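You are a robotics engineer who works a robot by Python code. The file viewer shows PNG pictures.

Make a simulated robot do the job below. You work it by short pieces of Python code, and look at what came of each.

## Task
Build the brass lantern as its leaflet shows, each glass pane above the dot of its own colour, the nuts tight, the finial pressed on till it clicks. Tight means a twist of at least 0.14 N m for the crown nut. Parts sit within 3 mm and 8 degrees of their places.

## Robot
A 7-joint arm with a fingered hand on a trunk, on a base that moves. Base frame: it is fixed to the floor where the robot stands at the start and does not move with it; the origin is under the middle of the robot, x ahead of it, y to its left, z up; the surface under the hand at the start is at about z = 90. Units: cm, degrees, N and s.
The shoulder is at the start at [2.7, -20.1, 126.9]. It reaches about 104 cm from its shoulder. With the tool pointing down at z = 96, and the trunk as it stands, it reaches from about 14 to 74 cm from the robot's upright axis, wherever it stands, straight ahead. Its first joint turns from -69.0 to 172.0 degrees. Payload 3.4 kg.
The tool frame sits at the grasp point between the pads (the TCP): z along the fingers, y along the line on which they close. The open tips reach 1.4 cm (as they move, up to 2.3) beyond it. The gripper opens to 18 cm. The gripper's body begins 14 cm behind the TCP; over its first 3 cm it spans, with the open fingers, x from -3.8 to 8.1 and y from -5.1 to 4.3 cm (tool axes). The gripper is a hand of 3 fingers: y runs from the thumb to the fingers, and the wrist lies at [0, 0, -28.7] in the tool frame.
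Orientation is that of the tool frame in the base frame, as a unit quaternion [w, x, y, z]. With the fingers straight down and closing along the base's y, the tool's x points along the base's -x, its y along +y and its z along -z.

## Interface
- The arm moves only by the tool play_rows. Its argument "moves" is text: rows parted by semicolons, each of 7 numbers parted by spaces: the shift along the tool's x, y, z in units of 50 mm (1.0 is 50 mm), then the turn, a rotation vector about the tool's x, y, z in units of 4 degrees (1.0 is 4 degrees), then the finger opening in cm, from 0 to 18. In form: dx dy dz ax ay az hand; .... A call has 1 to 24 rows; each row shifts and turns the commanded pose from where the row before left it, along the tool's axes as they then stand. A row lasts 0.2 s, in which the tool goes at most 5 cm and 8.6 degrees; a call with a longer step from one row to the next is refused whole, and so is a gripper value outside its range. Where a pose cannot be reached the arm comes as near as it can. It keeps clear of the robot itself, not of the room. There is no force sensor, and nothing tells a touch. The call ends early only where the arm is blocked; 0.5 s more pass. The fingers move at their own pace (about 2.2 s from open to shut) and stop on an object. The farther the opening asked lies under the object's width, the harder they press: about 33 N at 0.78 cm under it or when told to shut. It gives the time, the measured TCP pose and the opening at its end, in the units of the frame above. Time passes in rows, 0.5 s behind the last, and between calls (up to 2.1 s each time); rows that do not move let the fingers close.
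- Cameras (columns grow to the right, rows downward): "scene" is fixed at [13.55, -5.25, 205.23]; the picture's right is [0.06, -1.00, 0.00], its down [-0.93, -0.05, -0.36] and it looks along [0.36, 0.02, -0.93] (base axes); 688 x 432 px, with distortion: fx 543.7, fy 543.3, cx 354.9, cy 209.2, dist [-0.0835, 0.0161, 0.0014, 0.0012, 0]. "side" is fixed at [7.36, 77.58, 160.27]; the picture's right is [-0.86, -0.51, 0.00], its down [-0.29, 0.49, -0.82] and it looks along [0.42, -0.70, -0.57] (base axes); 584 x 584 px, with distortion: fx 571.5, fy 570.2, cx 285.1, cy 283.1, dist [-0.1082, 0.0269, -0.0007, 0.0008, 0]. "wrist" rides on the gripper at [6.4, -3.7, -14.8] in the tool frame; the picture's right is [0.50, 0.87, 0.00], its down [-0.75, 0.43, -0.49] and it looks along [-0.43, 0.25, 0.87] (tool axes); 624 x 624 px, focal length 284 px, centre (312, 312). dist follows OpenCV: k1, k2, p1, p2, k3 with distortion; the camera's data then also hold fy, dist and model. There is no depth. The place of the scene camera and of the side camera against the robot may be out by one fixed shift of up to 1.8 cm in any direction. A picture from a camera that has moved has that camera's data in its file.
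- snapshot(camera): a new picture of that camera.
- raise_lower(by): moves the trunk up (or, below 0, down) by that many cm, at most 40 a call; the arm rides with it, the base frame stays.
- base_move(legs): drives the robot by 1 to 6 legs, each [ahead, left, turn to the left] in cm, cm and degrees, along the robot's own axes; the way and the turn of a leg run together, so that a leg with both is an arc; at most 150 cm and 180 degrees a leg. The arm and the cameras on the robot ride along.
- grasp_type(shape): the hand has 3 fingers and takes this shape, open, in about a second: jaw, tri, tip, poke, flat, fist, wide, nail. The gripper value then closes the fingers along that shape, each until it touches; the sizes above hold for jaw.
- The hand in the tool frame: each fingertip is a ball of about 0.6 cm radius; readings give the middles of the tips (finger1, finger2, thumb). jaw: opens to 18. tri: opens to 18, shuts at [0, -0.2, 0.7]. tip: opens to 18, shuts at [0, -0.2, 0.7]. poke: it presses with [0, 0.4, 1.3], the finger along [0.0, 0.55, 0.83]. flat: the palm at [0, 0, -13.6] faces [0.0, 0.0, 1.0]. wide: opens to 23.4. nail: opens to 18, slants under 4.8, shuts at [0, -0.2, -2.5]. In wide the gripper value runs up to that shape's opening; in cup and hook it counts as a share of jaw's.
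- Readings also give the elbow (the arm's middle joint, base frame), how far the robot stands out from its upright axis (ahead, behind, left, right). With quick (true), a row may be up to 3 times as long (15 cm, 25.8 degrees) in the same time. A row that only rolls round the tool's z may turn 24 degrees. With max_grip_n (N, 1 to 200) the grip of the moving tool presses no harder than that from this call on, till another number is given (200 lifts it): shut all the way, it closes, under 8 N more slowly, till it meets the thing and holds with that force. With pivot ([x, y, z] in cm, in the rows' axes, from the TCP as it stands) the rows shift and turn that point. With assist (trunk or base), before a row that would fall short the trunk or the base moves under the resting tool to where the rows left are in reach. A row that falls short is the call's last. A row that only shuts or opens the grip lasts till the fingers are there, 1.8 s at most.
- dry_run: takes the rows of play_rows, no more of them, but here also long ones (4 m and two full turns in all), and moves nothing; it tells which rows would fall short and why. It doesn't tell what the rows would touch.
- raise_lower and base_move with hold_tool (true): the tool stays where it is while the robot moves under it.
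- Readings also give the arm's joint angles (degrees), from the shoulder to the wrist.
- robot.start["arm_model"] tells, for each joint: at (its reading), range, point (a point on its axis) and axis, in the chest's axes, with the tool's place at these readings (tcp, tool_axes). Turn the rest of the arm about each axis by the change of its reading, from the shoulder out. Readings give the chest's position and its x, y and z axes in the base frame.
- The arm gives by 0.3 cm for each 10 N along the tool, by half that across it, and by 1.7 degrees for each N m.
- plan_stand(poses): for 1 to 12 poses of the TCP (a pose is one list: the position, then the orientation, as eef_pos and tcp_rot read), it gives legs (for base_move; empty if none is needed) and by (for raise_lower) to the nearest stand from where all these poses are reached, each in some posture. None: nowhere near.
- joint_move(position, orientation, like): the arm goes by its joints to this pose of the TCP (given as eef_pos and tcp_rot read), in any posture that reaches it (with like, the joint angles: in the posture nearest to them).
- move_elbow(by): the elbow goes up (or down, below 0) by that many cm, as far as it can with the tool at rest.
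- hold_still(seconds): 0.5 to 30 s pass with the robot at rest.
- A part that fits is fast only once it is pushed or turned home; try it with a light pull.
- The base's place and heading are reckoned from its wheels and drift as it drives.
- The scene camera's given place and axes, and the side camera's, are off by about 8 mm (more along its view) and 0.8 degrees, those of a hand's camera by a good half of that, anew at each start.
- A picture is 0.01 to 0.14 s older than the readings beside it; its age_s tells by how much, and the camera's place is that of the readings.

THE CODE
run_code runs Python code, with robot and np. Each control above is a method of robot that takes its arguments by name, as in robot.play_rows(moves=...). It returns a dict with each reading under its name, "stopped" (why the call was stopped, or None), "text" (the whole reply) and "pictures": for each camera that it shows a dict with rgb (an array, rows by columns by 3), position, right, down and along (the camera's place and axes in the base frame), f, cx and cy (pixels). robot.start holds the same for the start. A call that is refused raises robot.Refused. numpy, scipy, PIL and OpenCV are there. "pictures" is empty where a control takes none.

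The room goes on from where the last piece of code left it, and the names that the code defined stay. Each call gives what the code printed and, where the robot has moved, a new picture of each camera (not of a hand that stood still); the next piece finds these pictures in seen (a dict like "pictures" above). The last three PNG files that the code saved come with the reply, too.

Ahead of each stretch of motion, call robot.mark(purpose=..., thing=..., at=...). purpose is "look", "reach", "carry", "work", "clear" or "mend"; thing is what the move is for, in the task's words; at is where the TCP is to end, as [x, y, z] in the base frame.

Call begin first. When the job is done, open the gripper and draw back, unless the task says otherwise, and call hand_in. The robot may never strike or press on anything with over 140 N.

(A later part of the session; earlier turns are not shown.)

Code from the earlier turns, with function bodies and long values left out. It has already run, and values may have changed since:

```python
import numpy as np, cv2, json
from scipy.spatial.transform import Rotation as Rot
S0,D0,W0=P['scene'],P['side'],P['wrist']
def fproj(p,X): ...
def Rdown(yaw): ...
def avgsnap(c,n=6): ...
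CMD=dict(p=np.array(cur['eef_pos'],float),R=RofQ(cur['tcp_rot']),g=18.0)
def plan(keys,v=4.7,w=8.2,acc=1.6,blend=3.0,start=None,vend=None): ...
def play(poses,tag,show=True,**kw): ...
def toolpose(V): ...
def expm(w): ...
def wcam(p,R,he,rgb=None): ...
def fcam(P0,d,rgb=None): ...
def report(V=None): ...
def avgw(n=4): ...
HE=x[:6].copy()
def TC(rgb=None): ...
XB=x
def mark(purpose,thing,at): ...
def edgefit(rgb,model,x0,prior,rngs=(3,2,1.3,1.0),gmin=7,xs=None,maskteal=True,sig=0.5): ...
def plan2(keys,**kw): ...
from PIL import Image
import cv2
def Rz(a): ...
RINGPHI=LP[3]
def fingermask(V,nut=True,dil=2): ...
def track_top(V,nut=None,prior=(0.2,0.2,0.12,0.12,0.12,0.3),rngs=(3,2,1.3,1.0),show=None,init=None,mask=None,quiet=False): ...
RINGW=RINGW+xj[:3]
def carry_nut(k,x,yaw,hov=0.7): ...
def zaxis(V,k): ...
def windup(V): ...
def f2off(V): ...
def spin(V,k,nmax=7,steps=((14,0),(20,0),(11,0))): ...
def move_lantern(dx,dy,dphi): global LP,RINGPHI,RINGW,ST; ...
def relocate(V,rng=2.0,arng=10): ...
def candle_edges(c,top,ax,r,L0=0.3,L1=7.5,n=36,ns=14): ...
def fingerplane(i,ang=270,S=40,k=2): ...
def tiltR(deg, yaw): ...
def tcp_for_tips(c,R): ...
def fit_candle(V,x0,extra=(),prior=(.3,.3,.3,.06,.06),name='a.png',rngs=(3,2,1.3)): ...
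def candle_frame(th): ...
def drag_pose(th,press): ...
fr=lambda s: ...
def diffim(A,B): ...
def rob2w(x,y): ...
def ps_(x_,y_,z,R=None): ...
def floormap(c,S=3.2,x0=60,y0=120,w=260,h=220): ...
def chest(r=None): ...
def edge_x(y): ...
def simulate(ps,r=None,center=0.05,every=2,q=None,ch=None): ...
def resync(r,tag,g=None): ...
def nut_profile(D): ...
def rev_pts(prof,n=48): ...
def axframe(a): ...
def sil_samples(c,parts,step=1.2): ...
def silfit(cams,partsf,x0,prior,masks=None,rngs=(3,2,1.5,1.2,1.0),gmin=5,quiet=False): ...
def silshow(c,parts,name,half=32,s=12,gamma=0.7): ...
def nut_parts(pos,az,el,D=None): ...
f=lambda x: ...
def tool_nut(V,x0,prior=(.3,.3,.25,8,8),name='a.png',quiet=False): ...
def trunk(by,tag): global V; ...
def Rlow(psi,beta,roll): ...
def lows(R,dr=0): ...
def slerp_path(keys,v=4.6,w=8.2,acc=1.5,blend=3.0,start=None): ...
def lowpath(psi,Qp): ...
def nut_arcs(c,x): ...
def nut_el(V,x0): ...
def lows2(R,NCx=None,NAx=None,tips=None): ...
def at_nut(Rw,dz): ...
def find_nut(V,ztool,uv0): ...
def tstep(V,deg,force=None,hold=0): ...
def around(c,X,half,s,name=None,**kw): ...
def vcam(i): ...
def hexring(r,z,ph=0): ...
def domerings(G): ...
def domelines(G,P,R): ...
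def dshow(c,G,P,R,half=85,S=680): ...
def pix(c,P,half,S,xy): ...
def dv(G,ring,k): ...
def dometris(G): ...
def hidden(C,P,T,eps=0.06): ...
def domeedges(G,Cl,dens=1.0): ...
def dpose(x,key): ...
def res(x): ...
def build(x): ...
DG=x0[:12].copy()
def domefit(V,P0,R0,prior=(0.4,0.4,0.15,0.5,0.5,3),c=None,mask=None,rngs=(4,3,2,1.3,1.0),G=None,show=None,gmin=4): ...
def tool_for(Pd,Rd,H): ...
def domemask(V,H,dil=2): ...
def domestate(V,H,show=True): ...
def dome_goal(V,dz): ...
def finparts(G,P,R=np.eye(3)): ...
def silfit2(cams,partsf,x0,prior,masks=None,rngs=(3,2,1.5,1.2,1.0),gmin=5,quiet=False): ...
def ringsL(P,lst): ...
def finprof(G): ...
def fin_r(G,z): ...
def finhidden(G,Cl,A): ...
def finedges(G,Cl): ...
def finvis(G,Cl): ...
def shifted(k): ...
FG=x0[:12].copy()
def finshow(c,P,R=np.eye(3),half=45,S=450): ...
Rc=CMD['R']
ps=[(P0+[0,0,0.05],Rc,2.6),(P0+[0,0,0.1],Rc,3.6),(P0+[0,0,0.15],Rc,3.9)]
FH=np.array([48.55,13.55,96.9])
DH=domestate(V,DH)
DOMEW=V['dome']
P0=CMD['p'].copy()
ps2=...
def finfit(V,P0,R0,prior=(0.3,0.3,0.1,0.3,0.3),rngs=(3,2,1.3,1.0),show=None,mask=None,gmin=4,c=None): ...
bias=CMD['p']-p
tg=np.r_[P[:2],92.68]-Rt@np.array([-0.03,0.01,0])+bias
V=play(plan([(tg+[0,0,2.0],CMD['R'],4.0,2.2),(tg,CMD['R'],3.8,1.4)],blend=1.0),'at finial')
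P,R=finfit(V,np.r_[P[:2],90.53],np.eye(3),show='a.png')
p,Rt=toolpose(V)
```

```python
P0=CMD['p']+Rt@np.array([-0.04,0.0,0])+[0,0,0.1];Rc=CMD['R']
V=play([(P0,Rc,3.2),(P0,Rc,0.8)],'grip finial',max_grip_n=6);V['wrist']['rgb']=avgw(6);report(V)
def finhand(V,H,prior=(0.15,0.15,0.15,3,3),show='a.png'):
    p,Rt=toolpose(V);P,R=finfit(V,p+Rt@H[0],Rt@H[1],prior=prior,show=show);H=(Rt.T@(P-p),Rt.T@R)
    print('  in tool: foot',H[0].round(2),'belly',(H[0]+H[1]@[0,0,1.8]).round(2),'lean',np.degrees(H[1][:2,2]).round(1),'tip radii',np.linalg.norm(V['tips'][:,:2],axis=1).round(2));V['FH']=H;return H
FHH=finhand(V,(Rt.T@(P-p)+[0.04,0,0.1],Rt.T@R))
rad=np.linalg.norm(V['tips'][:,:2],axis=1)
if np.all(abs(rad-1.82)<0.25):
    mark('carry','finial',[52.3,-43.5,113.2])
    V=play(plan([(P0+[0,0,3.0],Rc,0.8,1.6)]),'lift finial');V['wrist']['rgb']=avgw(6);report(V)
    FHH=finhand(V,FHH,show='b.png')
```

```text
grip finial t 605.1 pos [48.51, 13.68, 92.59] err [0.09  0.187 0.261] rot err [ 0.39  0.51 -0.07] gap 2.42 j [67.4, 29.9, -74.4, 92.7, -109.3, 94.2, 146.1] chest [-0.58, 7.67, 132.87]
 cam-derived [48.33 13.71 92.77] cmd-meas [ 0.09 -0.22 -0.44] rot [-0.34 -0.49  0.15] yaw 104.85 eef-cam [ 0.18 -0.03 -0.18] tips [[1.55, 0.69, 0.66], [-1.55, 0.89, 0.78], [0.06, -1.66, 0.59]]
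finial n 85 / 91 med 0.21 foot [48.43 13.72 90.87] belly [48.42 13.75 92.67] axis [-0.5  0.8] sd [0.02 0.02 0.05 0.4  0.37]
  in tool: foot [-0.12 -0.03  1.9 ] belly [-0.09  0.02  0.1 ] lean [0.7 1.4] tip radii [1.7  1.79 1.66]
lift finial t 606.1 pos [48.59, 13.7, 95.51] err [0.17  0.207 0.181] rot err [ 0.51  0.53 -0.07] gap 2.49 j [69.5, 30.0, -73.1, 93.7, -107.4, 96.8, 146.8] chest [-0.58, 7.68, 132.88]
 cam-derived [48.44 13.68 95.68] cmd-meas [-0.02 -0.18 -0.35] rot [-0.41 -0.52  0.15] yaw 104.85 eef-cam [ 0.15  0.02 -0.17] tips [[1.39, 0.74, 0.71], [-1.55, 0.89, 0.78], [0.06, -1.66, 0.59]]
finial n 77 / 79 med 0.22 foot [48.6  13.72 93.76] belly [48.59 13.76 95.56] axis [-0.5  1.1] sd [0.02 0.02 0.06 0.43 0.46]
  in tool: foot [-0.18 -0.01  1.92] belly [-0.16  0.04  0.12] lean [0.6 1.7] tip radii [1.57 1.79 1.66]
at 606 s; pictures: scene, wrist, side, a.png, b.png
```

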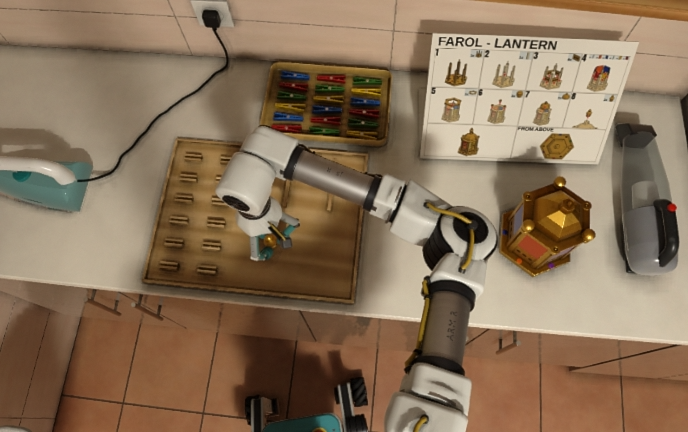

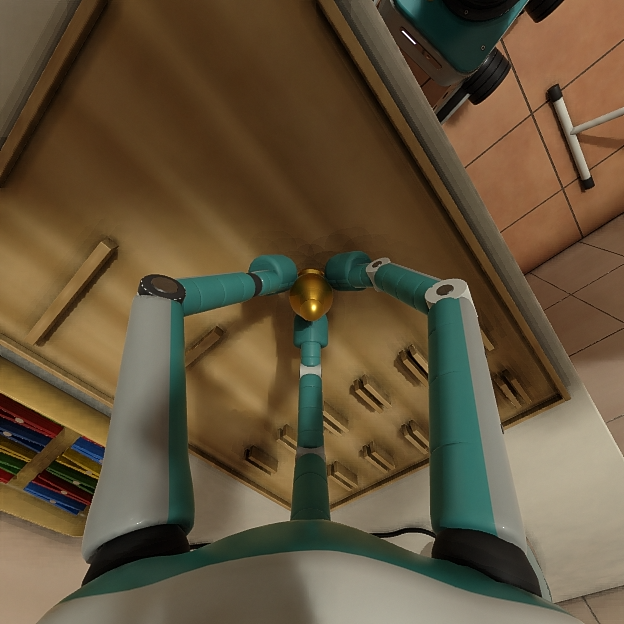

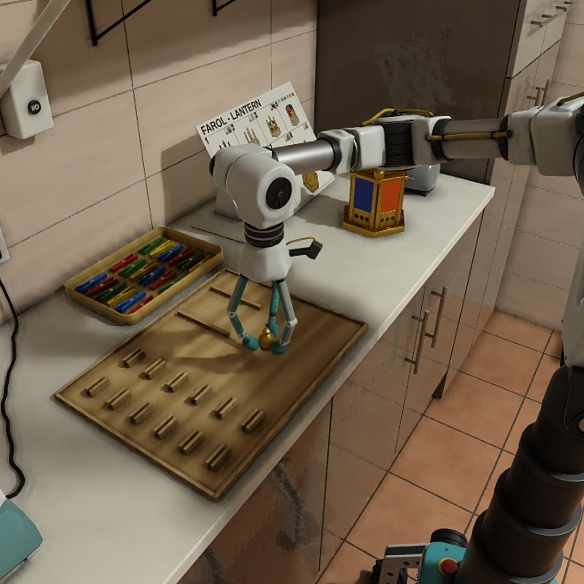

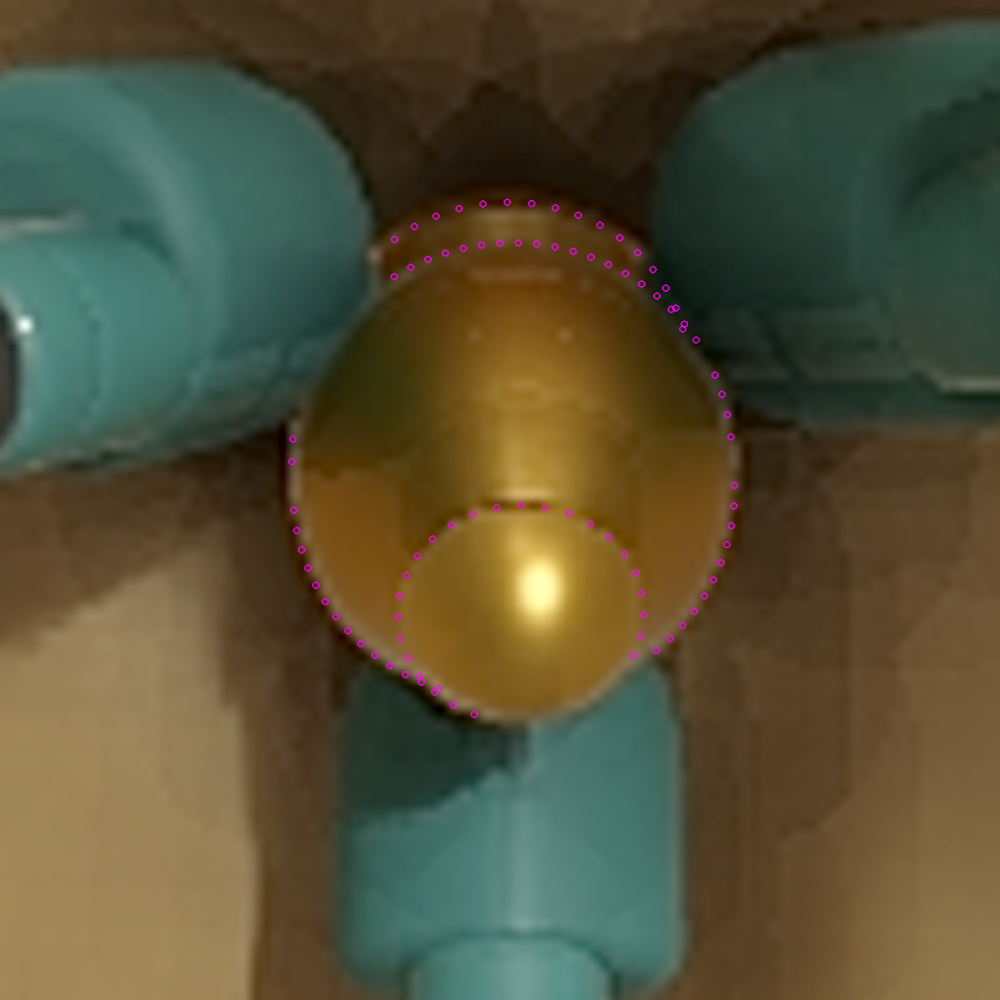

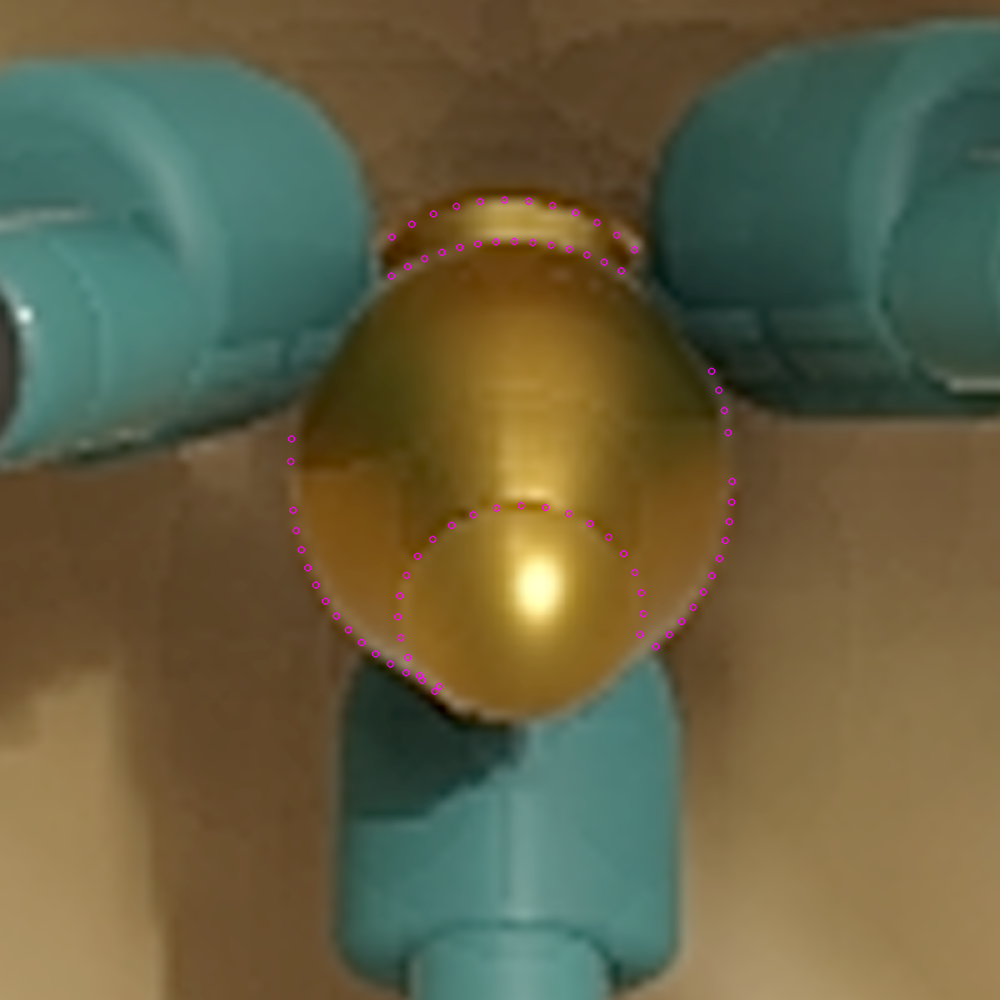

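```python
def align_tool(Rt,H,axis=np.array([0,0,1.])):
    a=Rt@H[1][:,2];v=np.cross(a,axis);return Rot.from_rotvec(v/np.linalg.norm(v)*np.arcsin(np.linalg.norm(v))).as_matrix()@Rt
Pd,Rd=DOMEW;PEG=Pd+Rd@[0,0,DG[11]];KT=Pd+Rd@[0,0,DG[9]];print(PEG,KT)
tR=align_tool(Rdown(105),FHH);tp=PEG+[0,0,1.0]-tR@FHH[0];tc=tp+[0.2,-0.12,-0.06];print(tc)
ps=slerp_path([((49.0,8,102.5),Rdown(105),0.8,3.6),((51.2,-30,116.8),Rdown(105),0.8,4.2),(np.r_[tc[:2],117.2],tR,0.8,3.6),(tc,tR,0.8,1.6)],acc=1.0,blend=2.5)
print(np.array([p for p,_,_ in ps]).round(1).tolist());o=simulate(ps,every=5)
assert max(e for _,_,e in o)<0.05
V=play(ps,'finial over');V['wrist']['rgb']=avgw(6);report(V)
FHH=finhand(V,FHH,show='b.png')
def finmask(V,H,dil=2):
    fm=fingermask(V);m=np.zeros((624,624),np.uint8)
    for X in finparts(FG,H[0],H[1]): cv2.fillConvexPoly(m,cv2.convexHull(np.round(fproj(TC(),X)).astype(np.int32)),1)
    m=cv2.dilate(m,np.ones((2*dil+1,2*dil+1),np.uint8))
    return lambda uv:fm(uv)|(m[np.clip(uv[:,1].round().astype(int),0,623),np.clip(uv[:,0].round().astype(int),0,623)]>0)
def finstate(V,H,show=True):
    fm=finmask(V,H);p0,R0=toolpose(V)
    P,R=domefit(V,DOMEW[0]+[0.22,-0.1,-0.05],DOMEW[1],prior=(0.3,0.3,0.2,0.4,0.4,0.7),mask=fm,show='c.png' if show else None,rngs=(4,3,2,1.3,1.0))
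    Hd=(R0.T@(P-p0),R0.T@R);dm=domemask(V,Hd)
    p,Rt=track_top(V,mask=lambda uv:dm(uv)|fm(uv),show='a.png' if show else None,rngs=(4,3,2,1.3,1.0))
    Pd_=p+Rt@Hd[0];Rd_=Rt@Hd[1];print('dome vs ring',(Pd_-RINGW).round(2),Rot.from_matrix(Rd_@Rz(RINGPHI-30).T).as_rotvec(degrees=True).round(2))
    F=p+Rt@H[0];ax=Rt@H[1][:,2];kt=Pd_+Rd_@[0,0,DG[9]]
    print('foot vs knob top (dome fit)',(F-kt).round(2),'(ring fit)',(F-KT).round(2),'lean',np.degrees(ax[:2]).round(1));V['Hd']=Hd;V['off']=(F-kt,F-KT,ax)
finstate(V,FHH)
```

```text
[ 52.234 -43.568 112.381] [ 52.238 -43.564 111.132]
[ 52.294 -43.772 115.244]
[[48.5, 12.9, 96.1], [48.6, 11.8, 97.6], [48.8, 10.0, 99.8], [49.0, 7.7, 102.4], [49.2, 4.1, 104.0], [49.4, 0.3, 105.4], [49.7, -3.5, 106.8], [49.9, -7.3, 108.3], [50.1, -11.1, 109.7], [50.3, -14.9, 111.1], [50.5, -18.7, 112.6], [50.8, -22.6, 114.0], [51.0, -26.4, 115.4], [51.2, -30.0, 116.7], [51.5, -33.5, 116.9], [51.8, -37.0, 117.0], [52.0, -40.3, 117.1], [52.2, -42.7, 117.1], [52.3, -43.7, 116.0], [52.3, -43.8, 115.2]]
[48. 13. 96.] elbow [ 41. -22. 123.] wrist [ 48.  13. 125.] q [  71.   32.  -76.   94. -106.   95.  146.] err 0.00
[ 49.   0. 105.] elbow [ 37. -33. 132.] wrist [ 49.   0. 134.] q [ 86.  51. -83. 103. -92.  94. 139.] err 0.00
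[ 51. -19. 113.] elbow [ 26. -44. 135.] wrist [ 51. -19. 141.] q [ 98.  74. -87. 101. -86. 100. 114.] err 0.00
[ 52. -37. 117.] elbow [ 19. -47. 135.] wrist [ 52. -37. 146.] q [104.  84. -86.  83. -90. 108.  86.] err 0.00
[ 52. -44. 115.] elbow [ 19. -47. 134.] wrist [ 53. -45. 144.] q [102.  86. -86.  73. -92. 107.  74.] err 0.00
finial over t 611.3 pos [52.41, -43.81, 115.26] err [ 0.116 -0.038  0.016] rot err [0.28 0.23 0.06] gap 2.29 j [75.5, 84.6, -54.8, 74.8, -95.5, 110.3, 75.7] chest [-0.68, 7.03, 132.61]
 cam-derived [ 52.44 -43.68 115.1 ] cmd-meas [-0.14 -0.09  0.15] rot [-0.28 -0.23 -0.  ] yaw 104.99 eef-cam [-0.03 -0.13  0.16] tips [[1.4, 0.63, 0.73], [-1.53, 0.72, 0.63], [-0.02, -1.79, 0.77]]
finial n 81 / 84 med 0.23 foot [ 52.68 -43.67 113.09] belly [ 52.69 -43.7  114.89] axis [ 0.4 -0.8] sd [0.02 0.02 0.06 0.38 0.33]
  in tool: foot [-0.26 -0.13  2.  ] belly [-0.24 -0.09  0.2 ] lean [0.6 1.2] tip radii [1.54 1.69 1.79]
dome n 294 / 309 med 0.16 base [ 52.58 -43.48 103.81] knob [ 52.53 -43.55 110.21] x [ 0.07  0.11 -0.07  0.39 -0.23  0.18] sd [0.01 0.01 0.04 0.17 0.13 0.12]
top: n 109 / 114 med 0.24 p [ 52.13 -43.71 115.29] yaw 105.06 sd [0.02 0.02 0.03 0.07 0.08 0.1 ] cmd-fit [ 0.17 -0.06 -0.04] [-0.38 -0.3  -0.08] read-fit [ 0.31  0.03 -0.19]
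dome vs ring [-0.04  0.07 -0.75] [ 0.72 -0.36 -0.27]
foot vs knob top (dome fit) [ 0.15 -0.12  2.08] (ring fit) [ 0.13 -0.13  2.15] lean [ 0.5 -0.9]
at 611 s; pictures: scene, wrist, side, b.png, c.png, a.png
```

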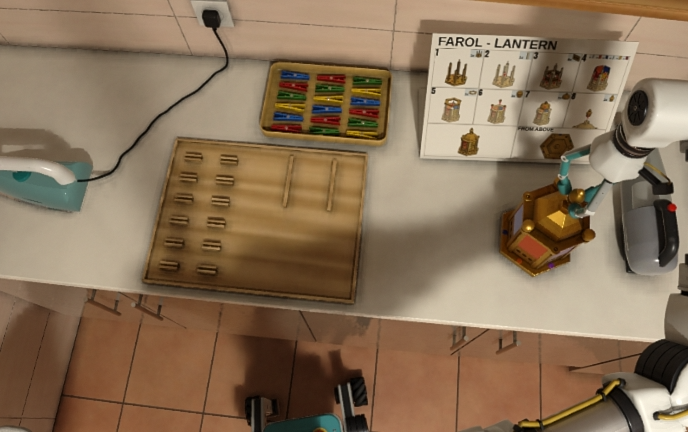

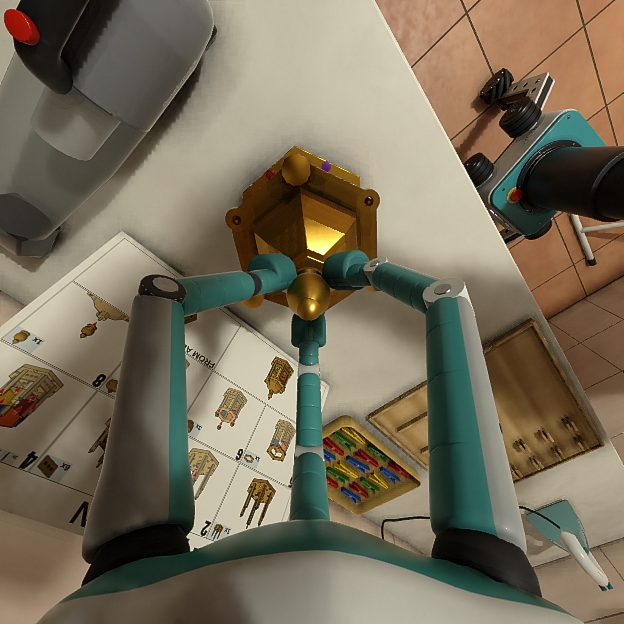

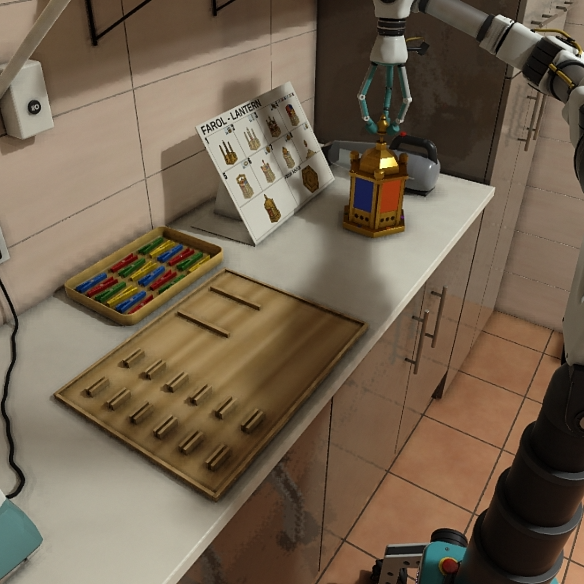

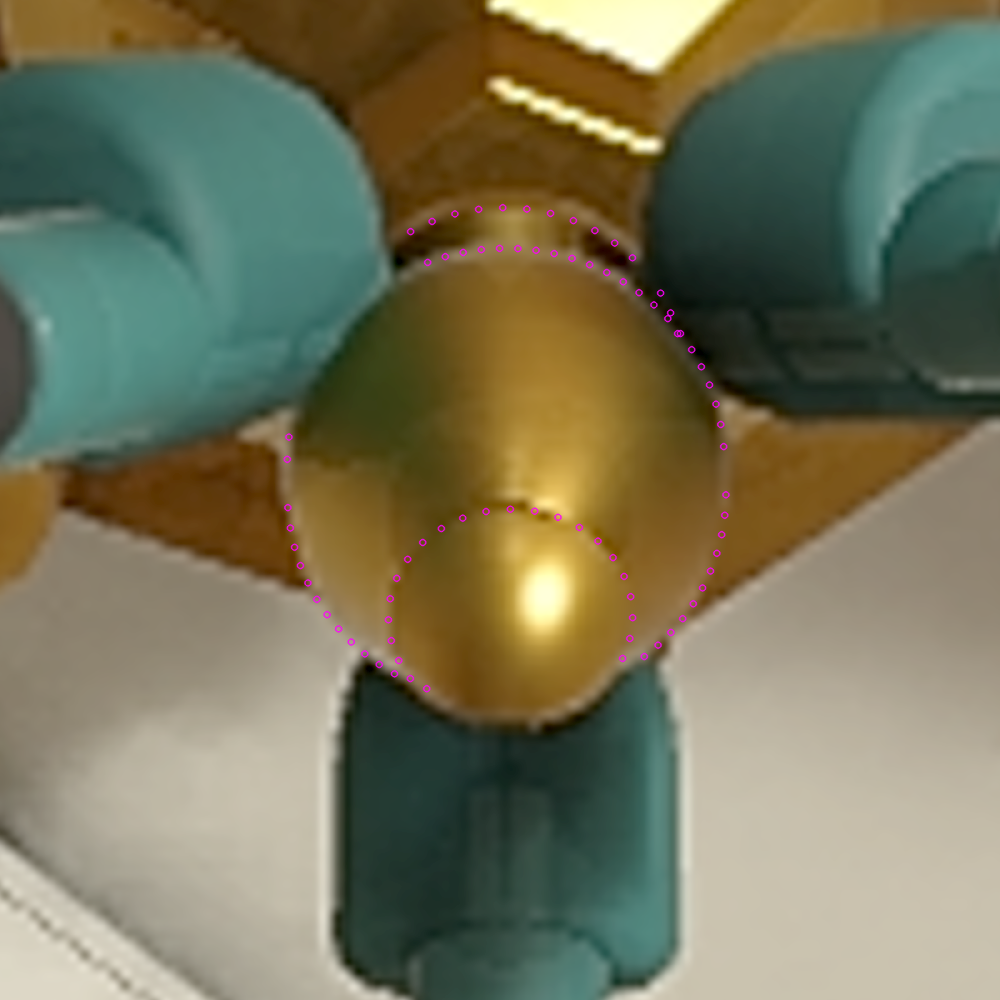

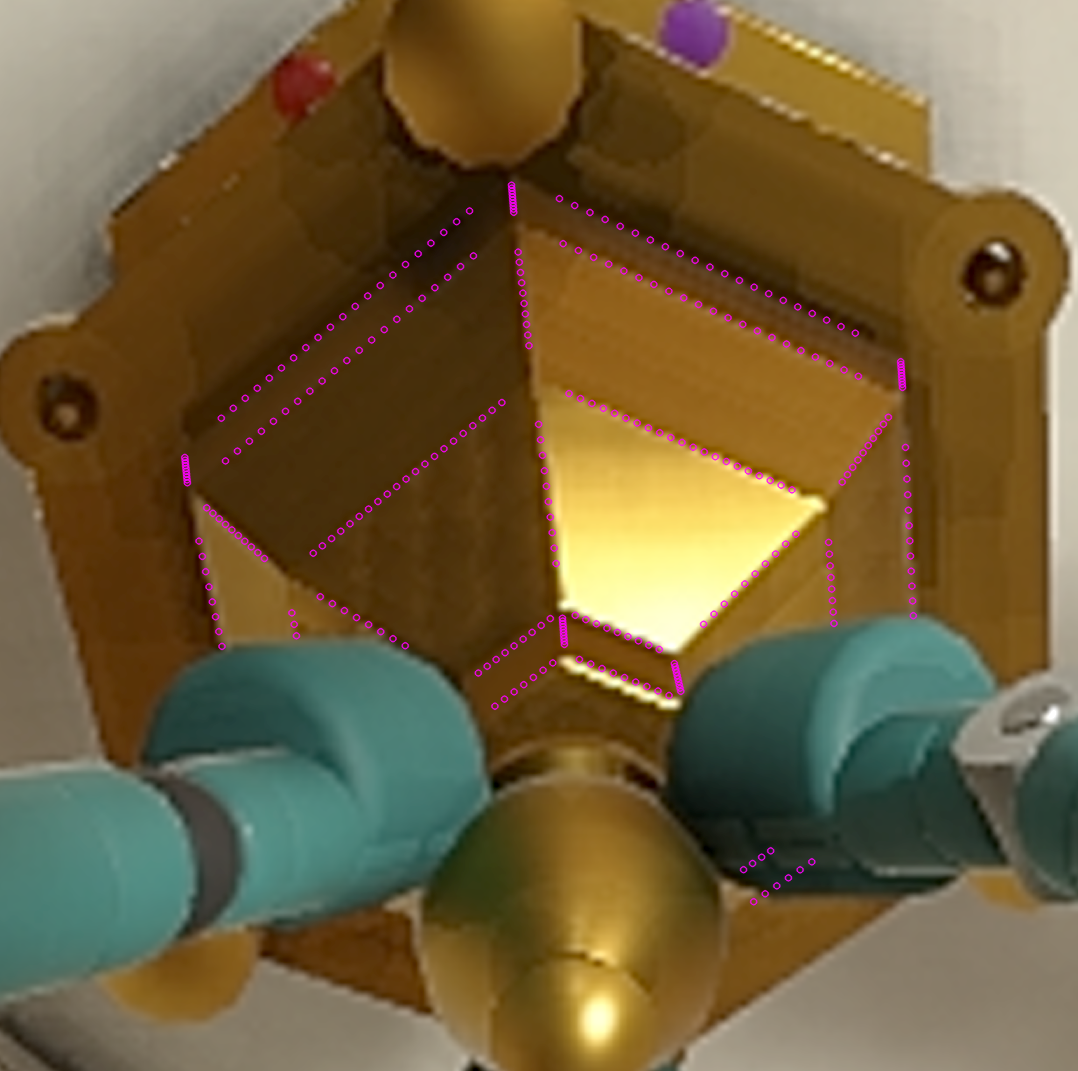

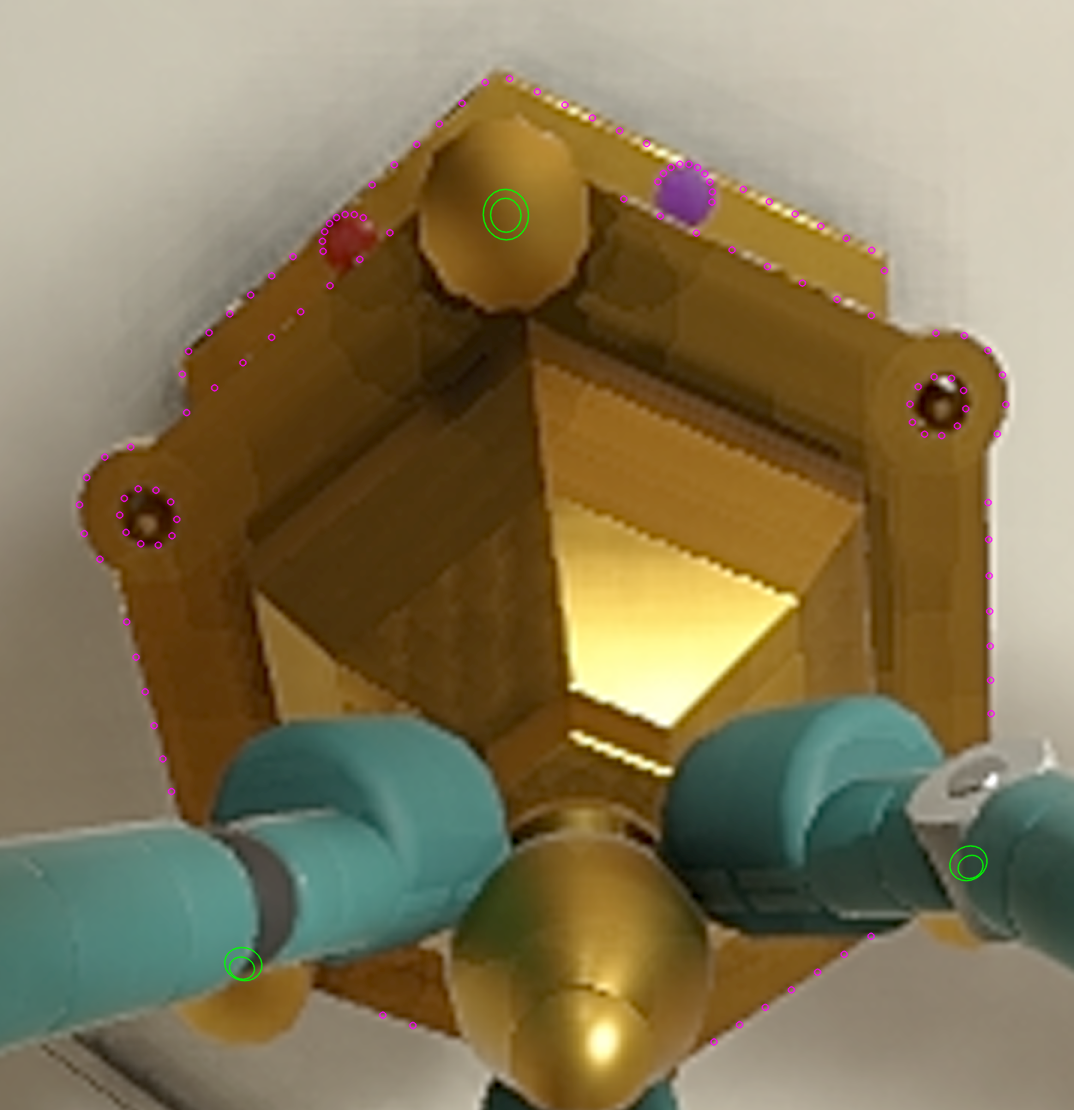

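```python
def sidecheck(V,name='a.png'):
    Sd_=fcam(D0,XB[12:18],avgsnap('side',12)['rgb']);Sc_=fcam(S0,XB[6:12],avgsnap('scene',12)['rgb']);p,Rt=V['fit'];H=V['FH'];F=p+Rt@H[0];RF=Rt@H[1];ims=[]
    for c in (Sd_,Sc_):
        Pd,Rd=DOMEW;Cl=Rd.T@(np.array(c['position'])-Pd);A,B=domeedges(DG,Cl,1.0);k=~hidden(Cl,A,dometris(DG))&(A[:,2]>2.0)&(A[:,2]<5.7);A=A[k]@Rd.T+Pd;B=B[k]@Rd.T+Pd
        x,inf=edgefit(c['rgb'],lambda x:(fproj(c,A)+x,fproj(c,B)+x),np.zeros(2),np.array([2,2.]),gmin=4);print('dome offset px',x.round(2),inf['n'],round(inf['med'],2))
        c2=dict(c,cx=c['cx']+x[0],cy=c['cy']+x[1])
        L=domelines(DG,Pd,Rd);parts=finparts(FG,F,RF);i0,i1,w=sil_samples(c2,parts,1.0);X=np.vstack(parts)
        ims.append(np.hstack([around(c2,KT+[0,0,1.5],22,16,gamma=0.7),around(c2,KT+[0,0,1.5],22,16,gamma=0.7,pts=X[i0]*(1-w)+X[i1]*w,lines=[L[5],L[6],L[-1],L[-2]])]))
        V['side' if c is Sd_ else 'scn']=c2
    Image.fromarray(np.vstack([i[:700,:1400] for i in ims])).save(name)
sidecheck(V)
```

```text
side diff 0.8240523550384687
scene diff 0.8557614664082688
dome offset px [-0.92 -0.63] 194 0.25
dome offset px [ 0.52 -0.48] 211 0.22
at 611 s; pictures: a.png
```

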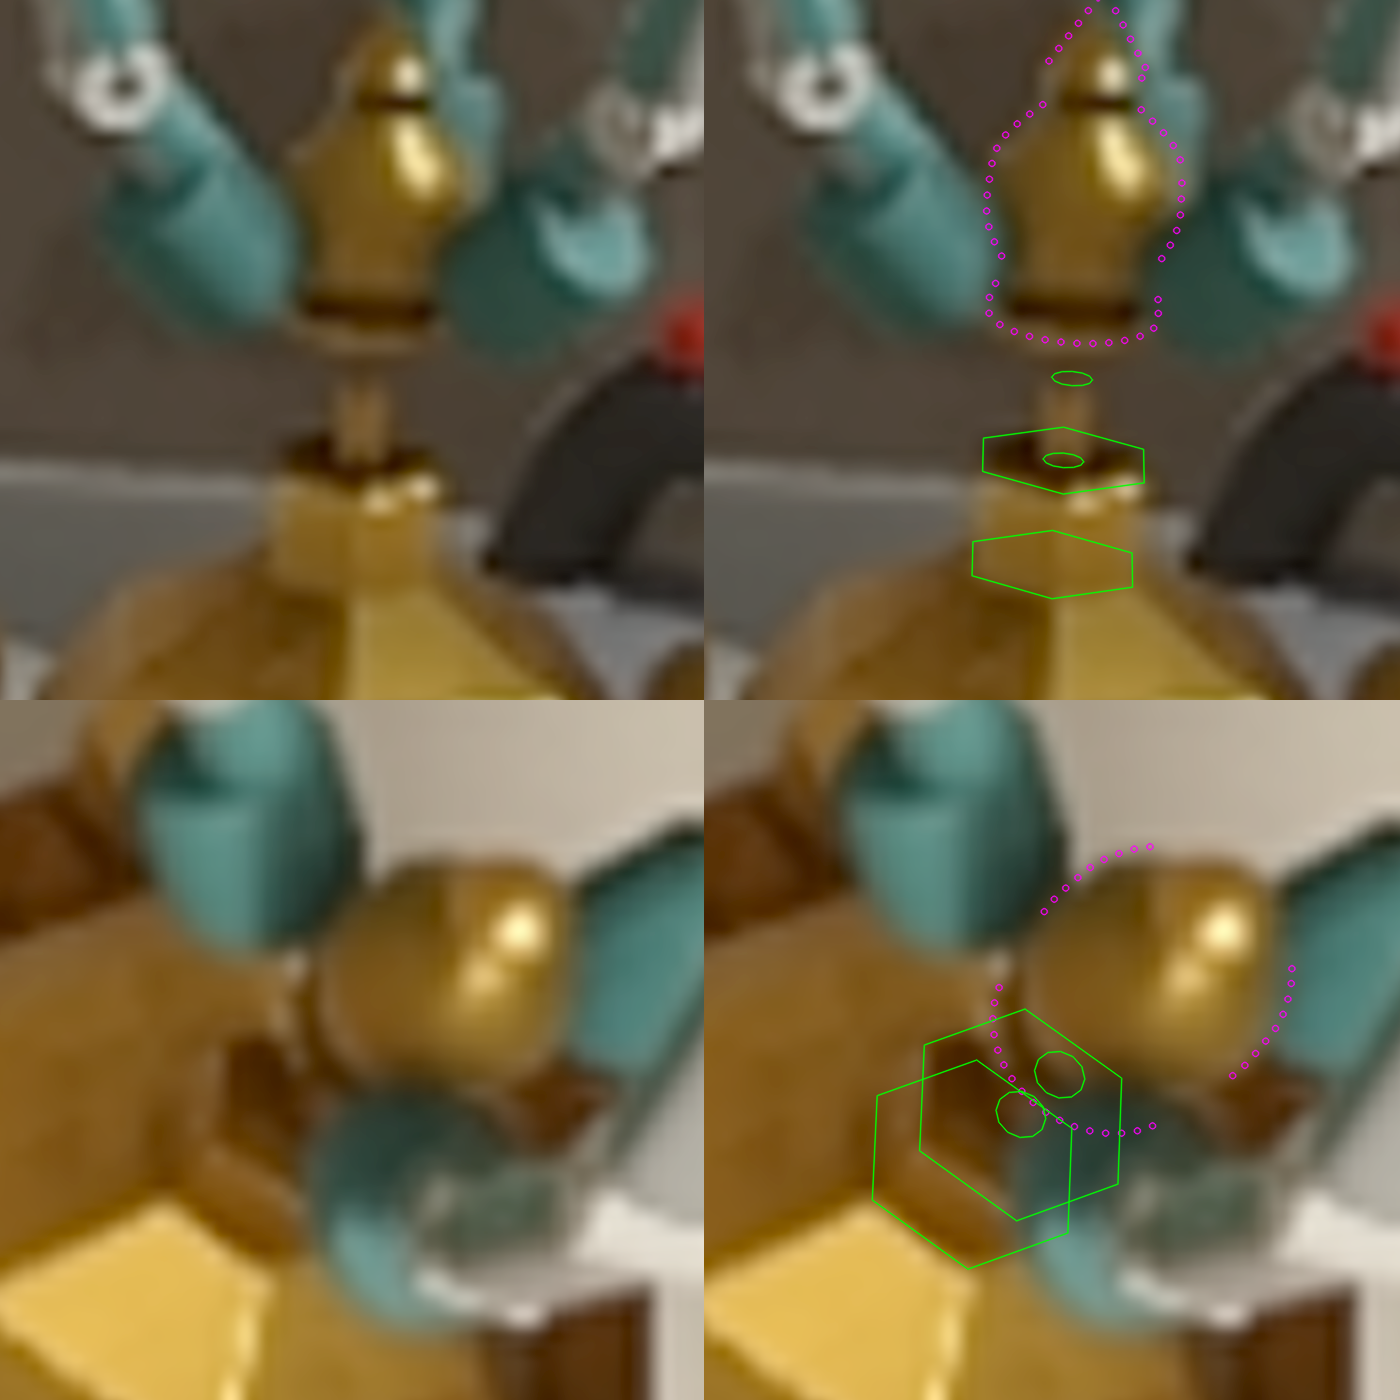

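```python
def fin_goal(V,dz,level=True):
    o=(V['off'][0]+V['off'][1])/2;p,Rt=V['fit'];H=V['FH'];tR=align_tool(Rt,H) if level else Rt
    F=p+Rt@H[0];tp=F-o+[0,0,dz]-tR@H[0]
    return V['cmd']['p']+(tp-p),tR@Rt.T@V['cmd']['R']
g,Rg=fin_goal(V,1.55)
V=play(slerp_path([(g,Rg,0.8,0.5)],blend=0,acc=0.8),'finial down');V['wrist']['rgb']=avgw(6);report(V)
FHH=finhand(V,FHH,show=None);finstate(V,FHH,show=False);sidecheck(V)
```

```text
finial down t 612.1 pos [52.26, -43.48, 114.61] err [ 0.123  0.136 -0.068] rot err [0.3  0.34 0.06] gap 2.29 j [74.7, 85.3, -55.1, 76.6, -95.3, 109.2, 76.8] chest [-0.67, 7.03, 132.61]
 cam-derived [ 52.23 -43.5  114.62] cmd-meas [-0.09 -0.12  0.06] rot [-0.26 -0.36  0.01] yaw 104.98 eef-cam [ 0.03  0.02 -0.01] tips [[1.4, 0.63, 0.73], [-1.53, 0.72, 0.63], [-0.02, -1.79, 0.77]]
finial n 81 / 84 med 0.18 foot [ 52.49 -43.52 112.59] belly [ 52.49 -43.51 114.39] axis [0.1 0.2] sd [0.02 0.02 0.06 0.37 0.32]
  in tool: foot [-0.27 -0.13  2.02] belly [-0.25 -0.09  0.22] lean [0.6 1.2] tip radii [1.54 1.69 1.79]
dome n 303 / 315 med 0.17 base [ 52.54 -43.61 103.85] knob [ 52.49 -43.67 110.25] x [ 0.03 -0.01 -0.03  0.32 -0.17  0.07] sd [0.01 0.01 0.03 0.14 0.12 0.11]
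top: n 106 / 113 med 0.24 p [ 51.95 -43.4  114.83] yaw 105.14 sd [0.02 0.02 0.03 0.07 0.08 0.1 ] cmd-fit [ 0.19 -0.21 -0.15] [-0.42 -0.44 -0.15] read-fit [ 0.28 -0.09 -0.21]
dome vs ring [-0.05  0.07 -0.69] [ 0.71 -0.29 -0.3 ]
foot vs knob top (dome fit) [0.   0.16 1.54] (ring fit) [-0.03  0.15  1.67] lean [0.2 0. ]
side diff 0.8232597188340527
scene diff 0.8561528764714327
dome offset px [-0.91 -0.62] 193 0.24
dome offset px [ 0.47 -0.45] 193 0.2
at 612 s; pictures: scene, wrist, side, a.png
```

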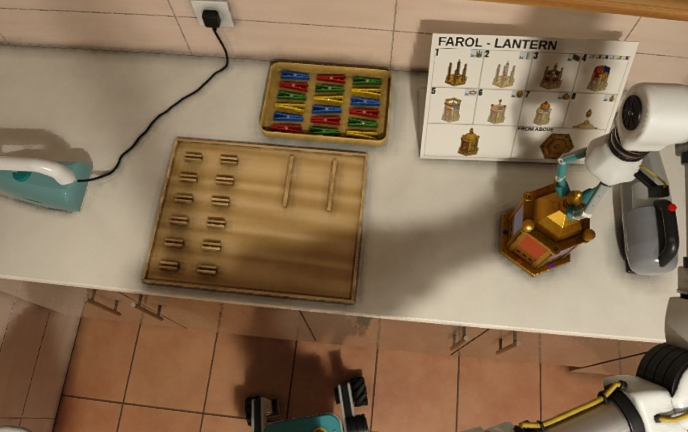

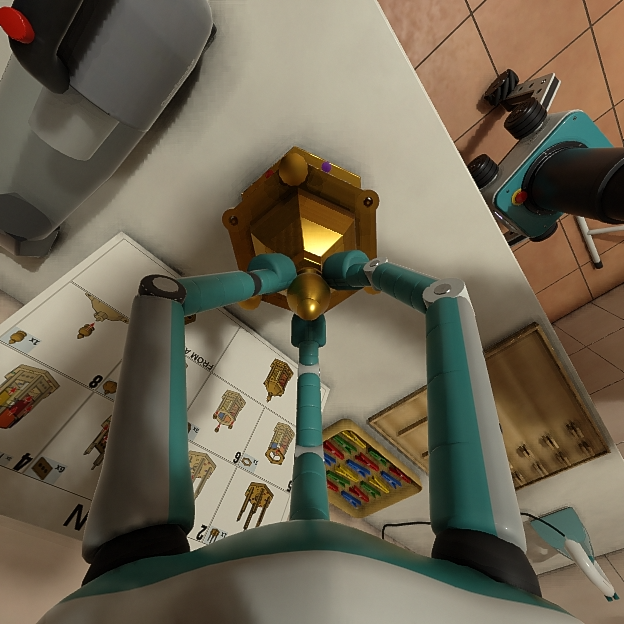

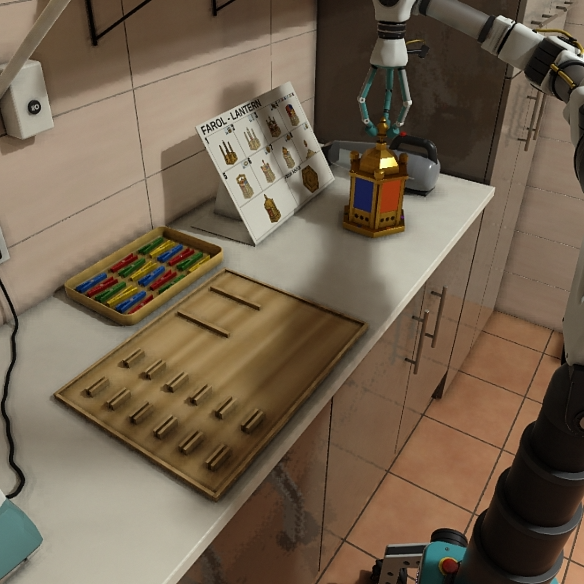

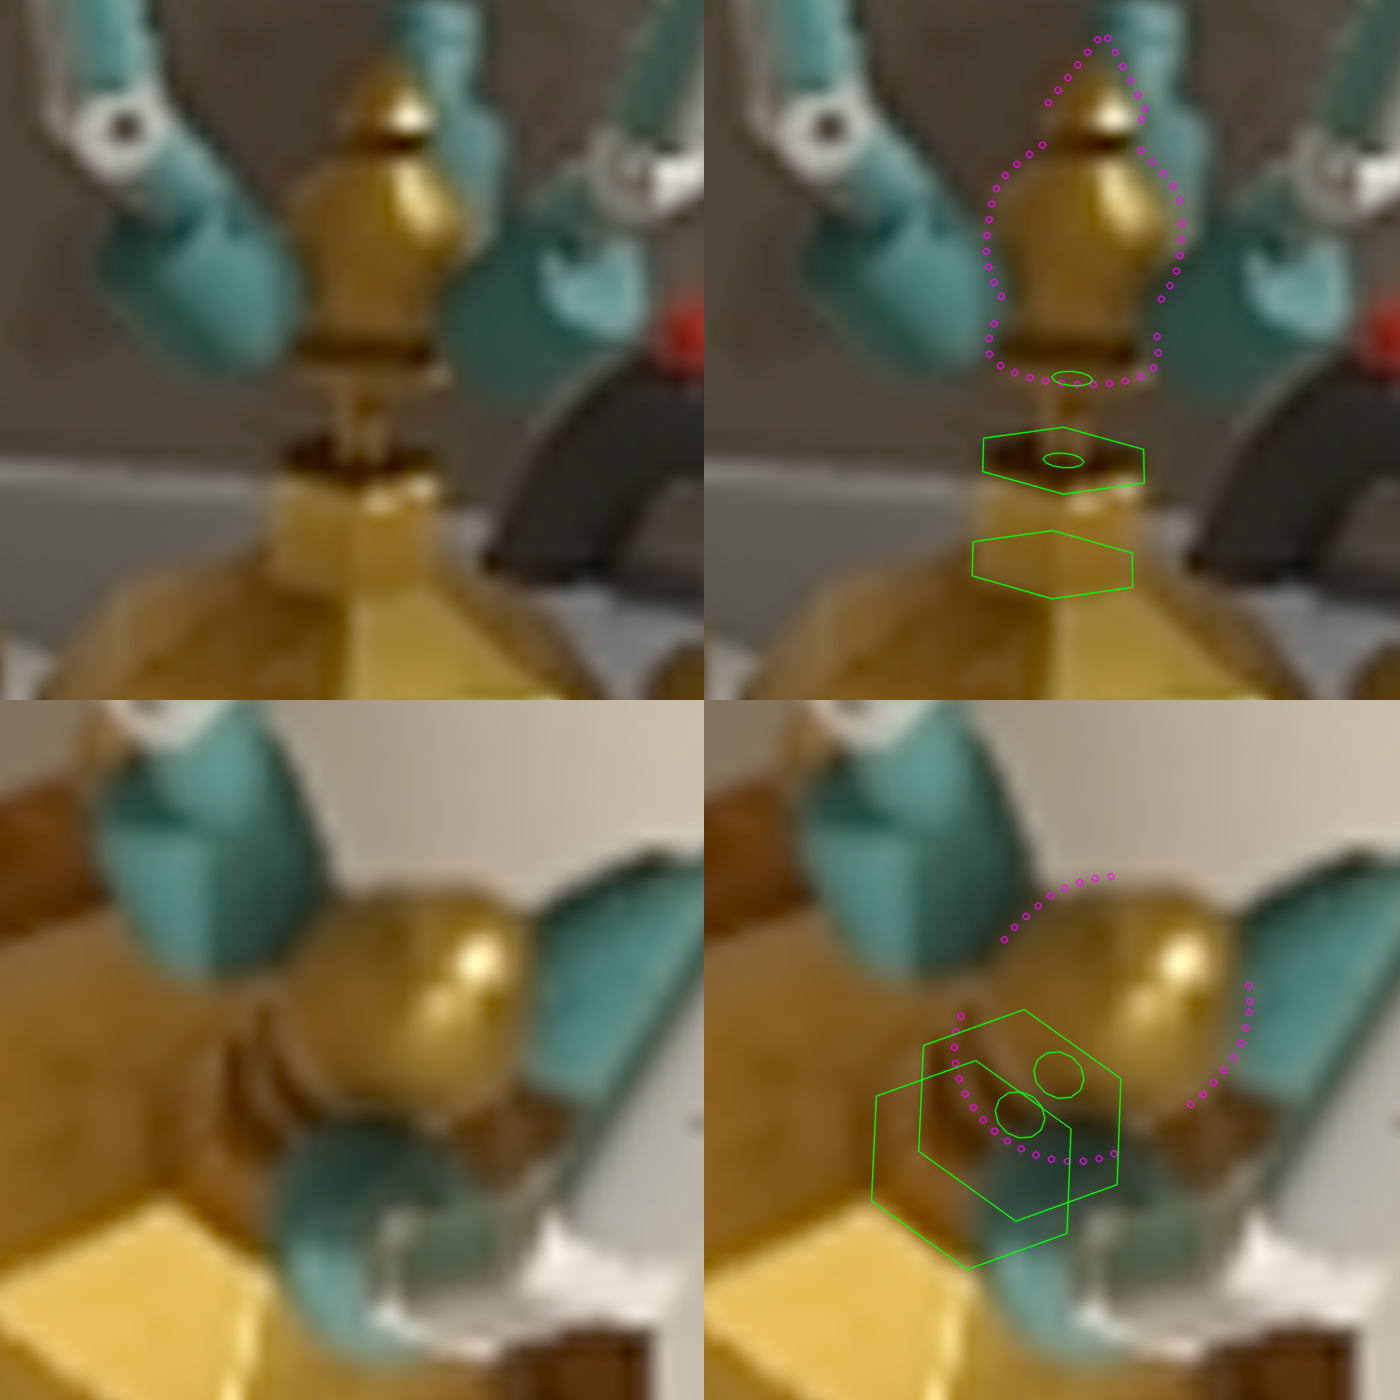

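```python
g,Rg=fin_goal(V,1.5,level=False);g=g+[0,0.03,0]
ps=[(g,Rg,0.8),(g+[0,0,-0.15],Rg,0.8),(g+[0,0,-0.35],Rg,0.8),(g+[0,0,-0.55],Rg,0.8),(g+[0,0,-0.7],Rg,0.8)]
V=play(ps,'finial on');V['wrist']['rgb']=avgw(6);report(V)
FHH=finhand(V,FHH,show='b.png');finstate(V,FHH,show=False);sidecheck(V)
```

```text
finial on t 613.5 pos [52.35, -43.67, 113.89] err [0.199 0.067 0.019] rot err [0.3  0.34 0.06] gap 2.29 j [73.8, 85.6, -55.6, 76.6, -94.9, 107.9, 76.6] chest [-0.68, 7.03, 132.61]
 cam-derived [ 52.33 -43.57 113.8 ] cmd-meas [-0.18 -0.16  0.07] rot [-0.4  -0.34  0.01] yaw 104.98 eef-cam [ 0.02 -0.1   0.09] tips [[1.4, 0.63, 0.73], [-1.53, 0.72, 0.63], [-0.02, -1.79, 0.77]]
finial n 80 / 84 med 0.19 foot [ 52.58 -43.58 111.82] belly [ 52.58 -43.6  113.62] axis [ 0.  -0.7] sd [0.02 0.02 0.05 0.42 0.34]
  in tool: foot [-0.26 -0.11  1.98] belly [-0.24 -0.09  0.18] lean [0.8 0.5] tip radii [1.54 1.69 1.79]
dome n 279 / 300 med 0.18 base [ 52.6  -43.49 103.75] knob [ 52.55 -43.54 110.15] x [ 0.09  0.12 -0.13  0.22 -0.19 -0.02] sd [0.01 0.01 0.03 0.15 0.13 0.12]
top: n 111 / 114 med 0.22 p [ 52.01 -43.6  114.03] yaw 105.09 sd [0.02 0.02 0.03 0.07 0.08 0.1 ] cmd-fit [ 0.14 -0.13 -0.15] [-0.44 -0.46 -0.1 ] read-fit [ 0.32  0.03 -0.22]
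dome vs ring [-0.04  0.05 -0.78] [ 0.49 -0.27 -0.43]
foot vs knob top (dome fit) [ 0.03 -0.03  0.87] (ring fit) [ 0.02 -0.04  0.91] lean [ 0.1 -0.8]
side diff 0.8243035356852443
scene diff 0.8535464667671547
dome offset px [-0.89 -0.61] 195 0.25
dome offset px [ 0.5  -0.48] 192 0.2
at 614 s; pictures: scene, wrist, side, b.png, a.png
```

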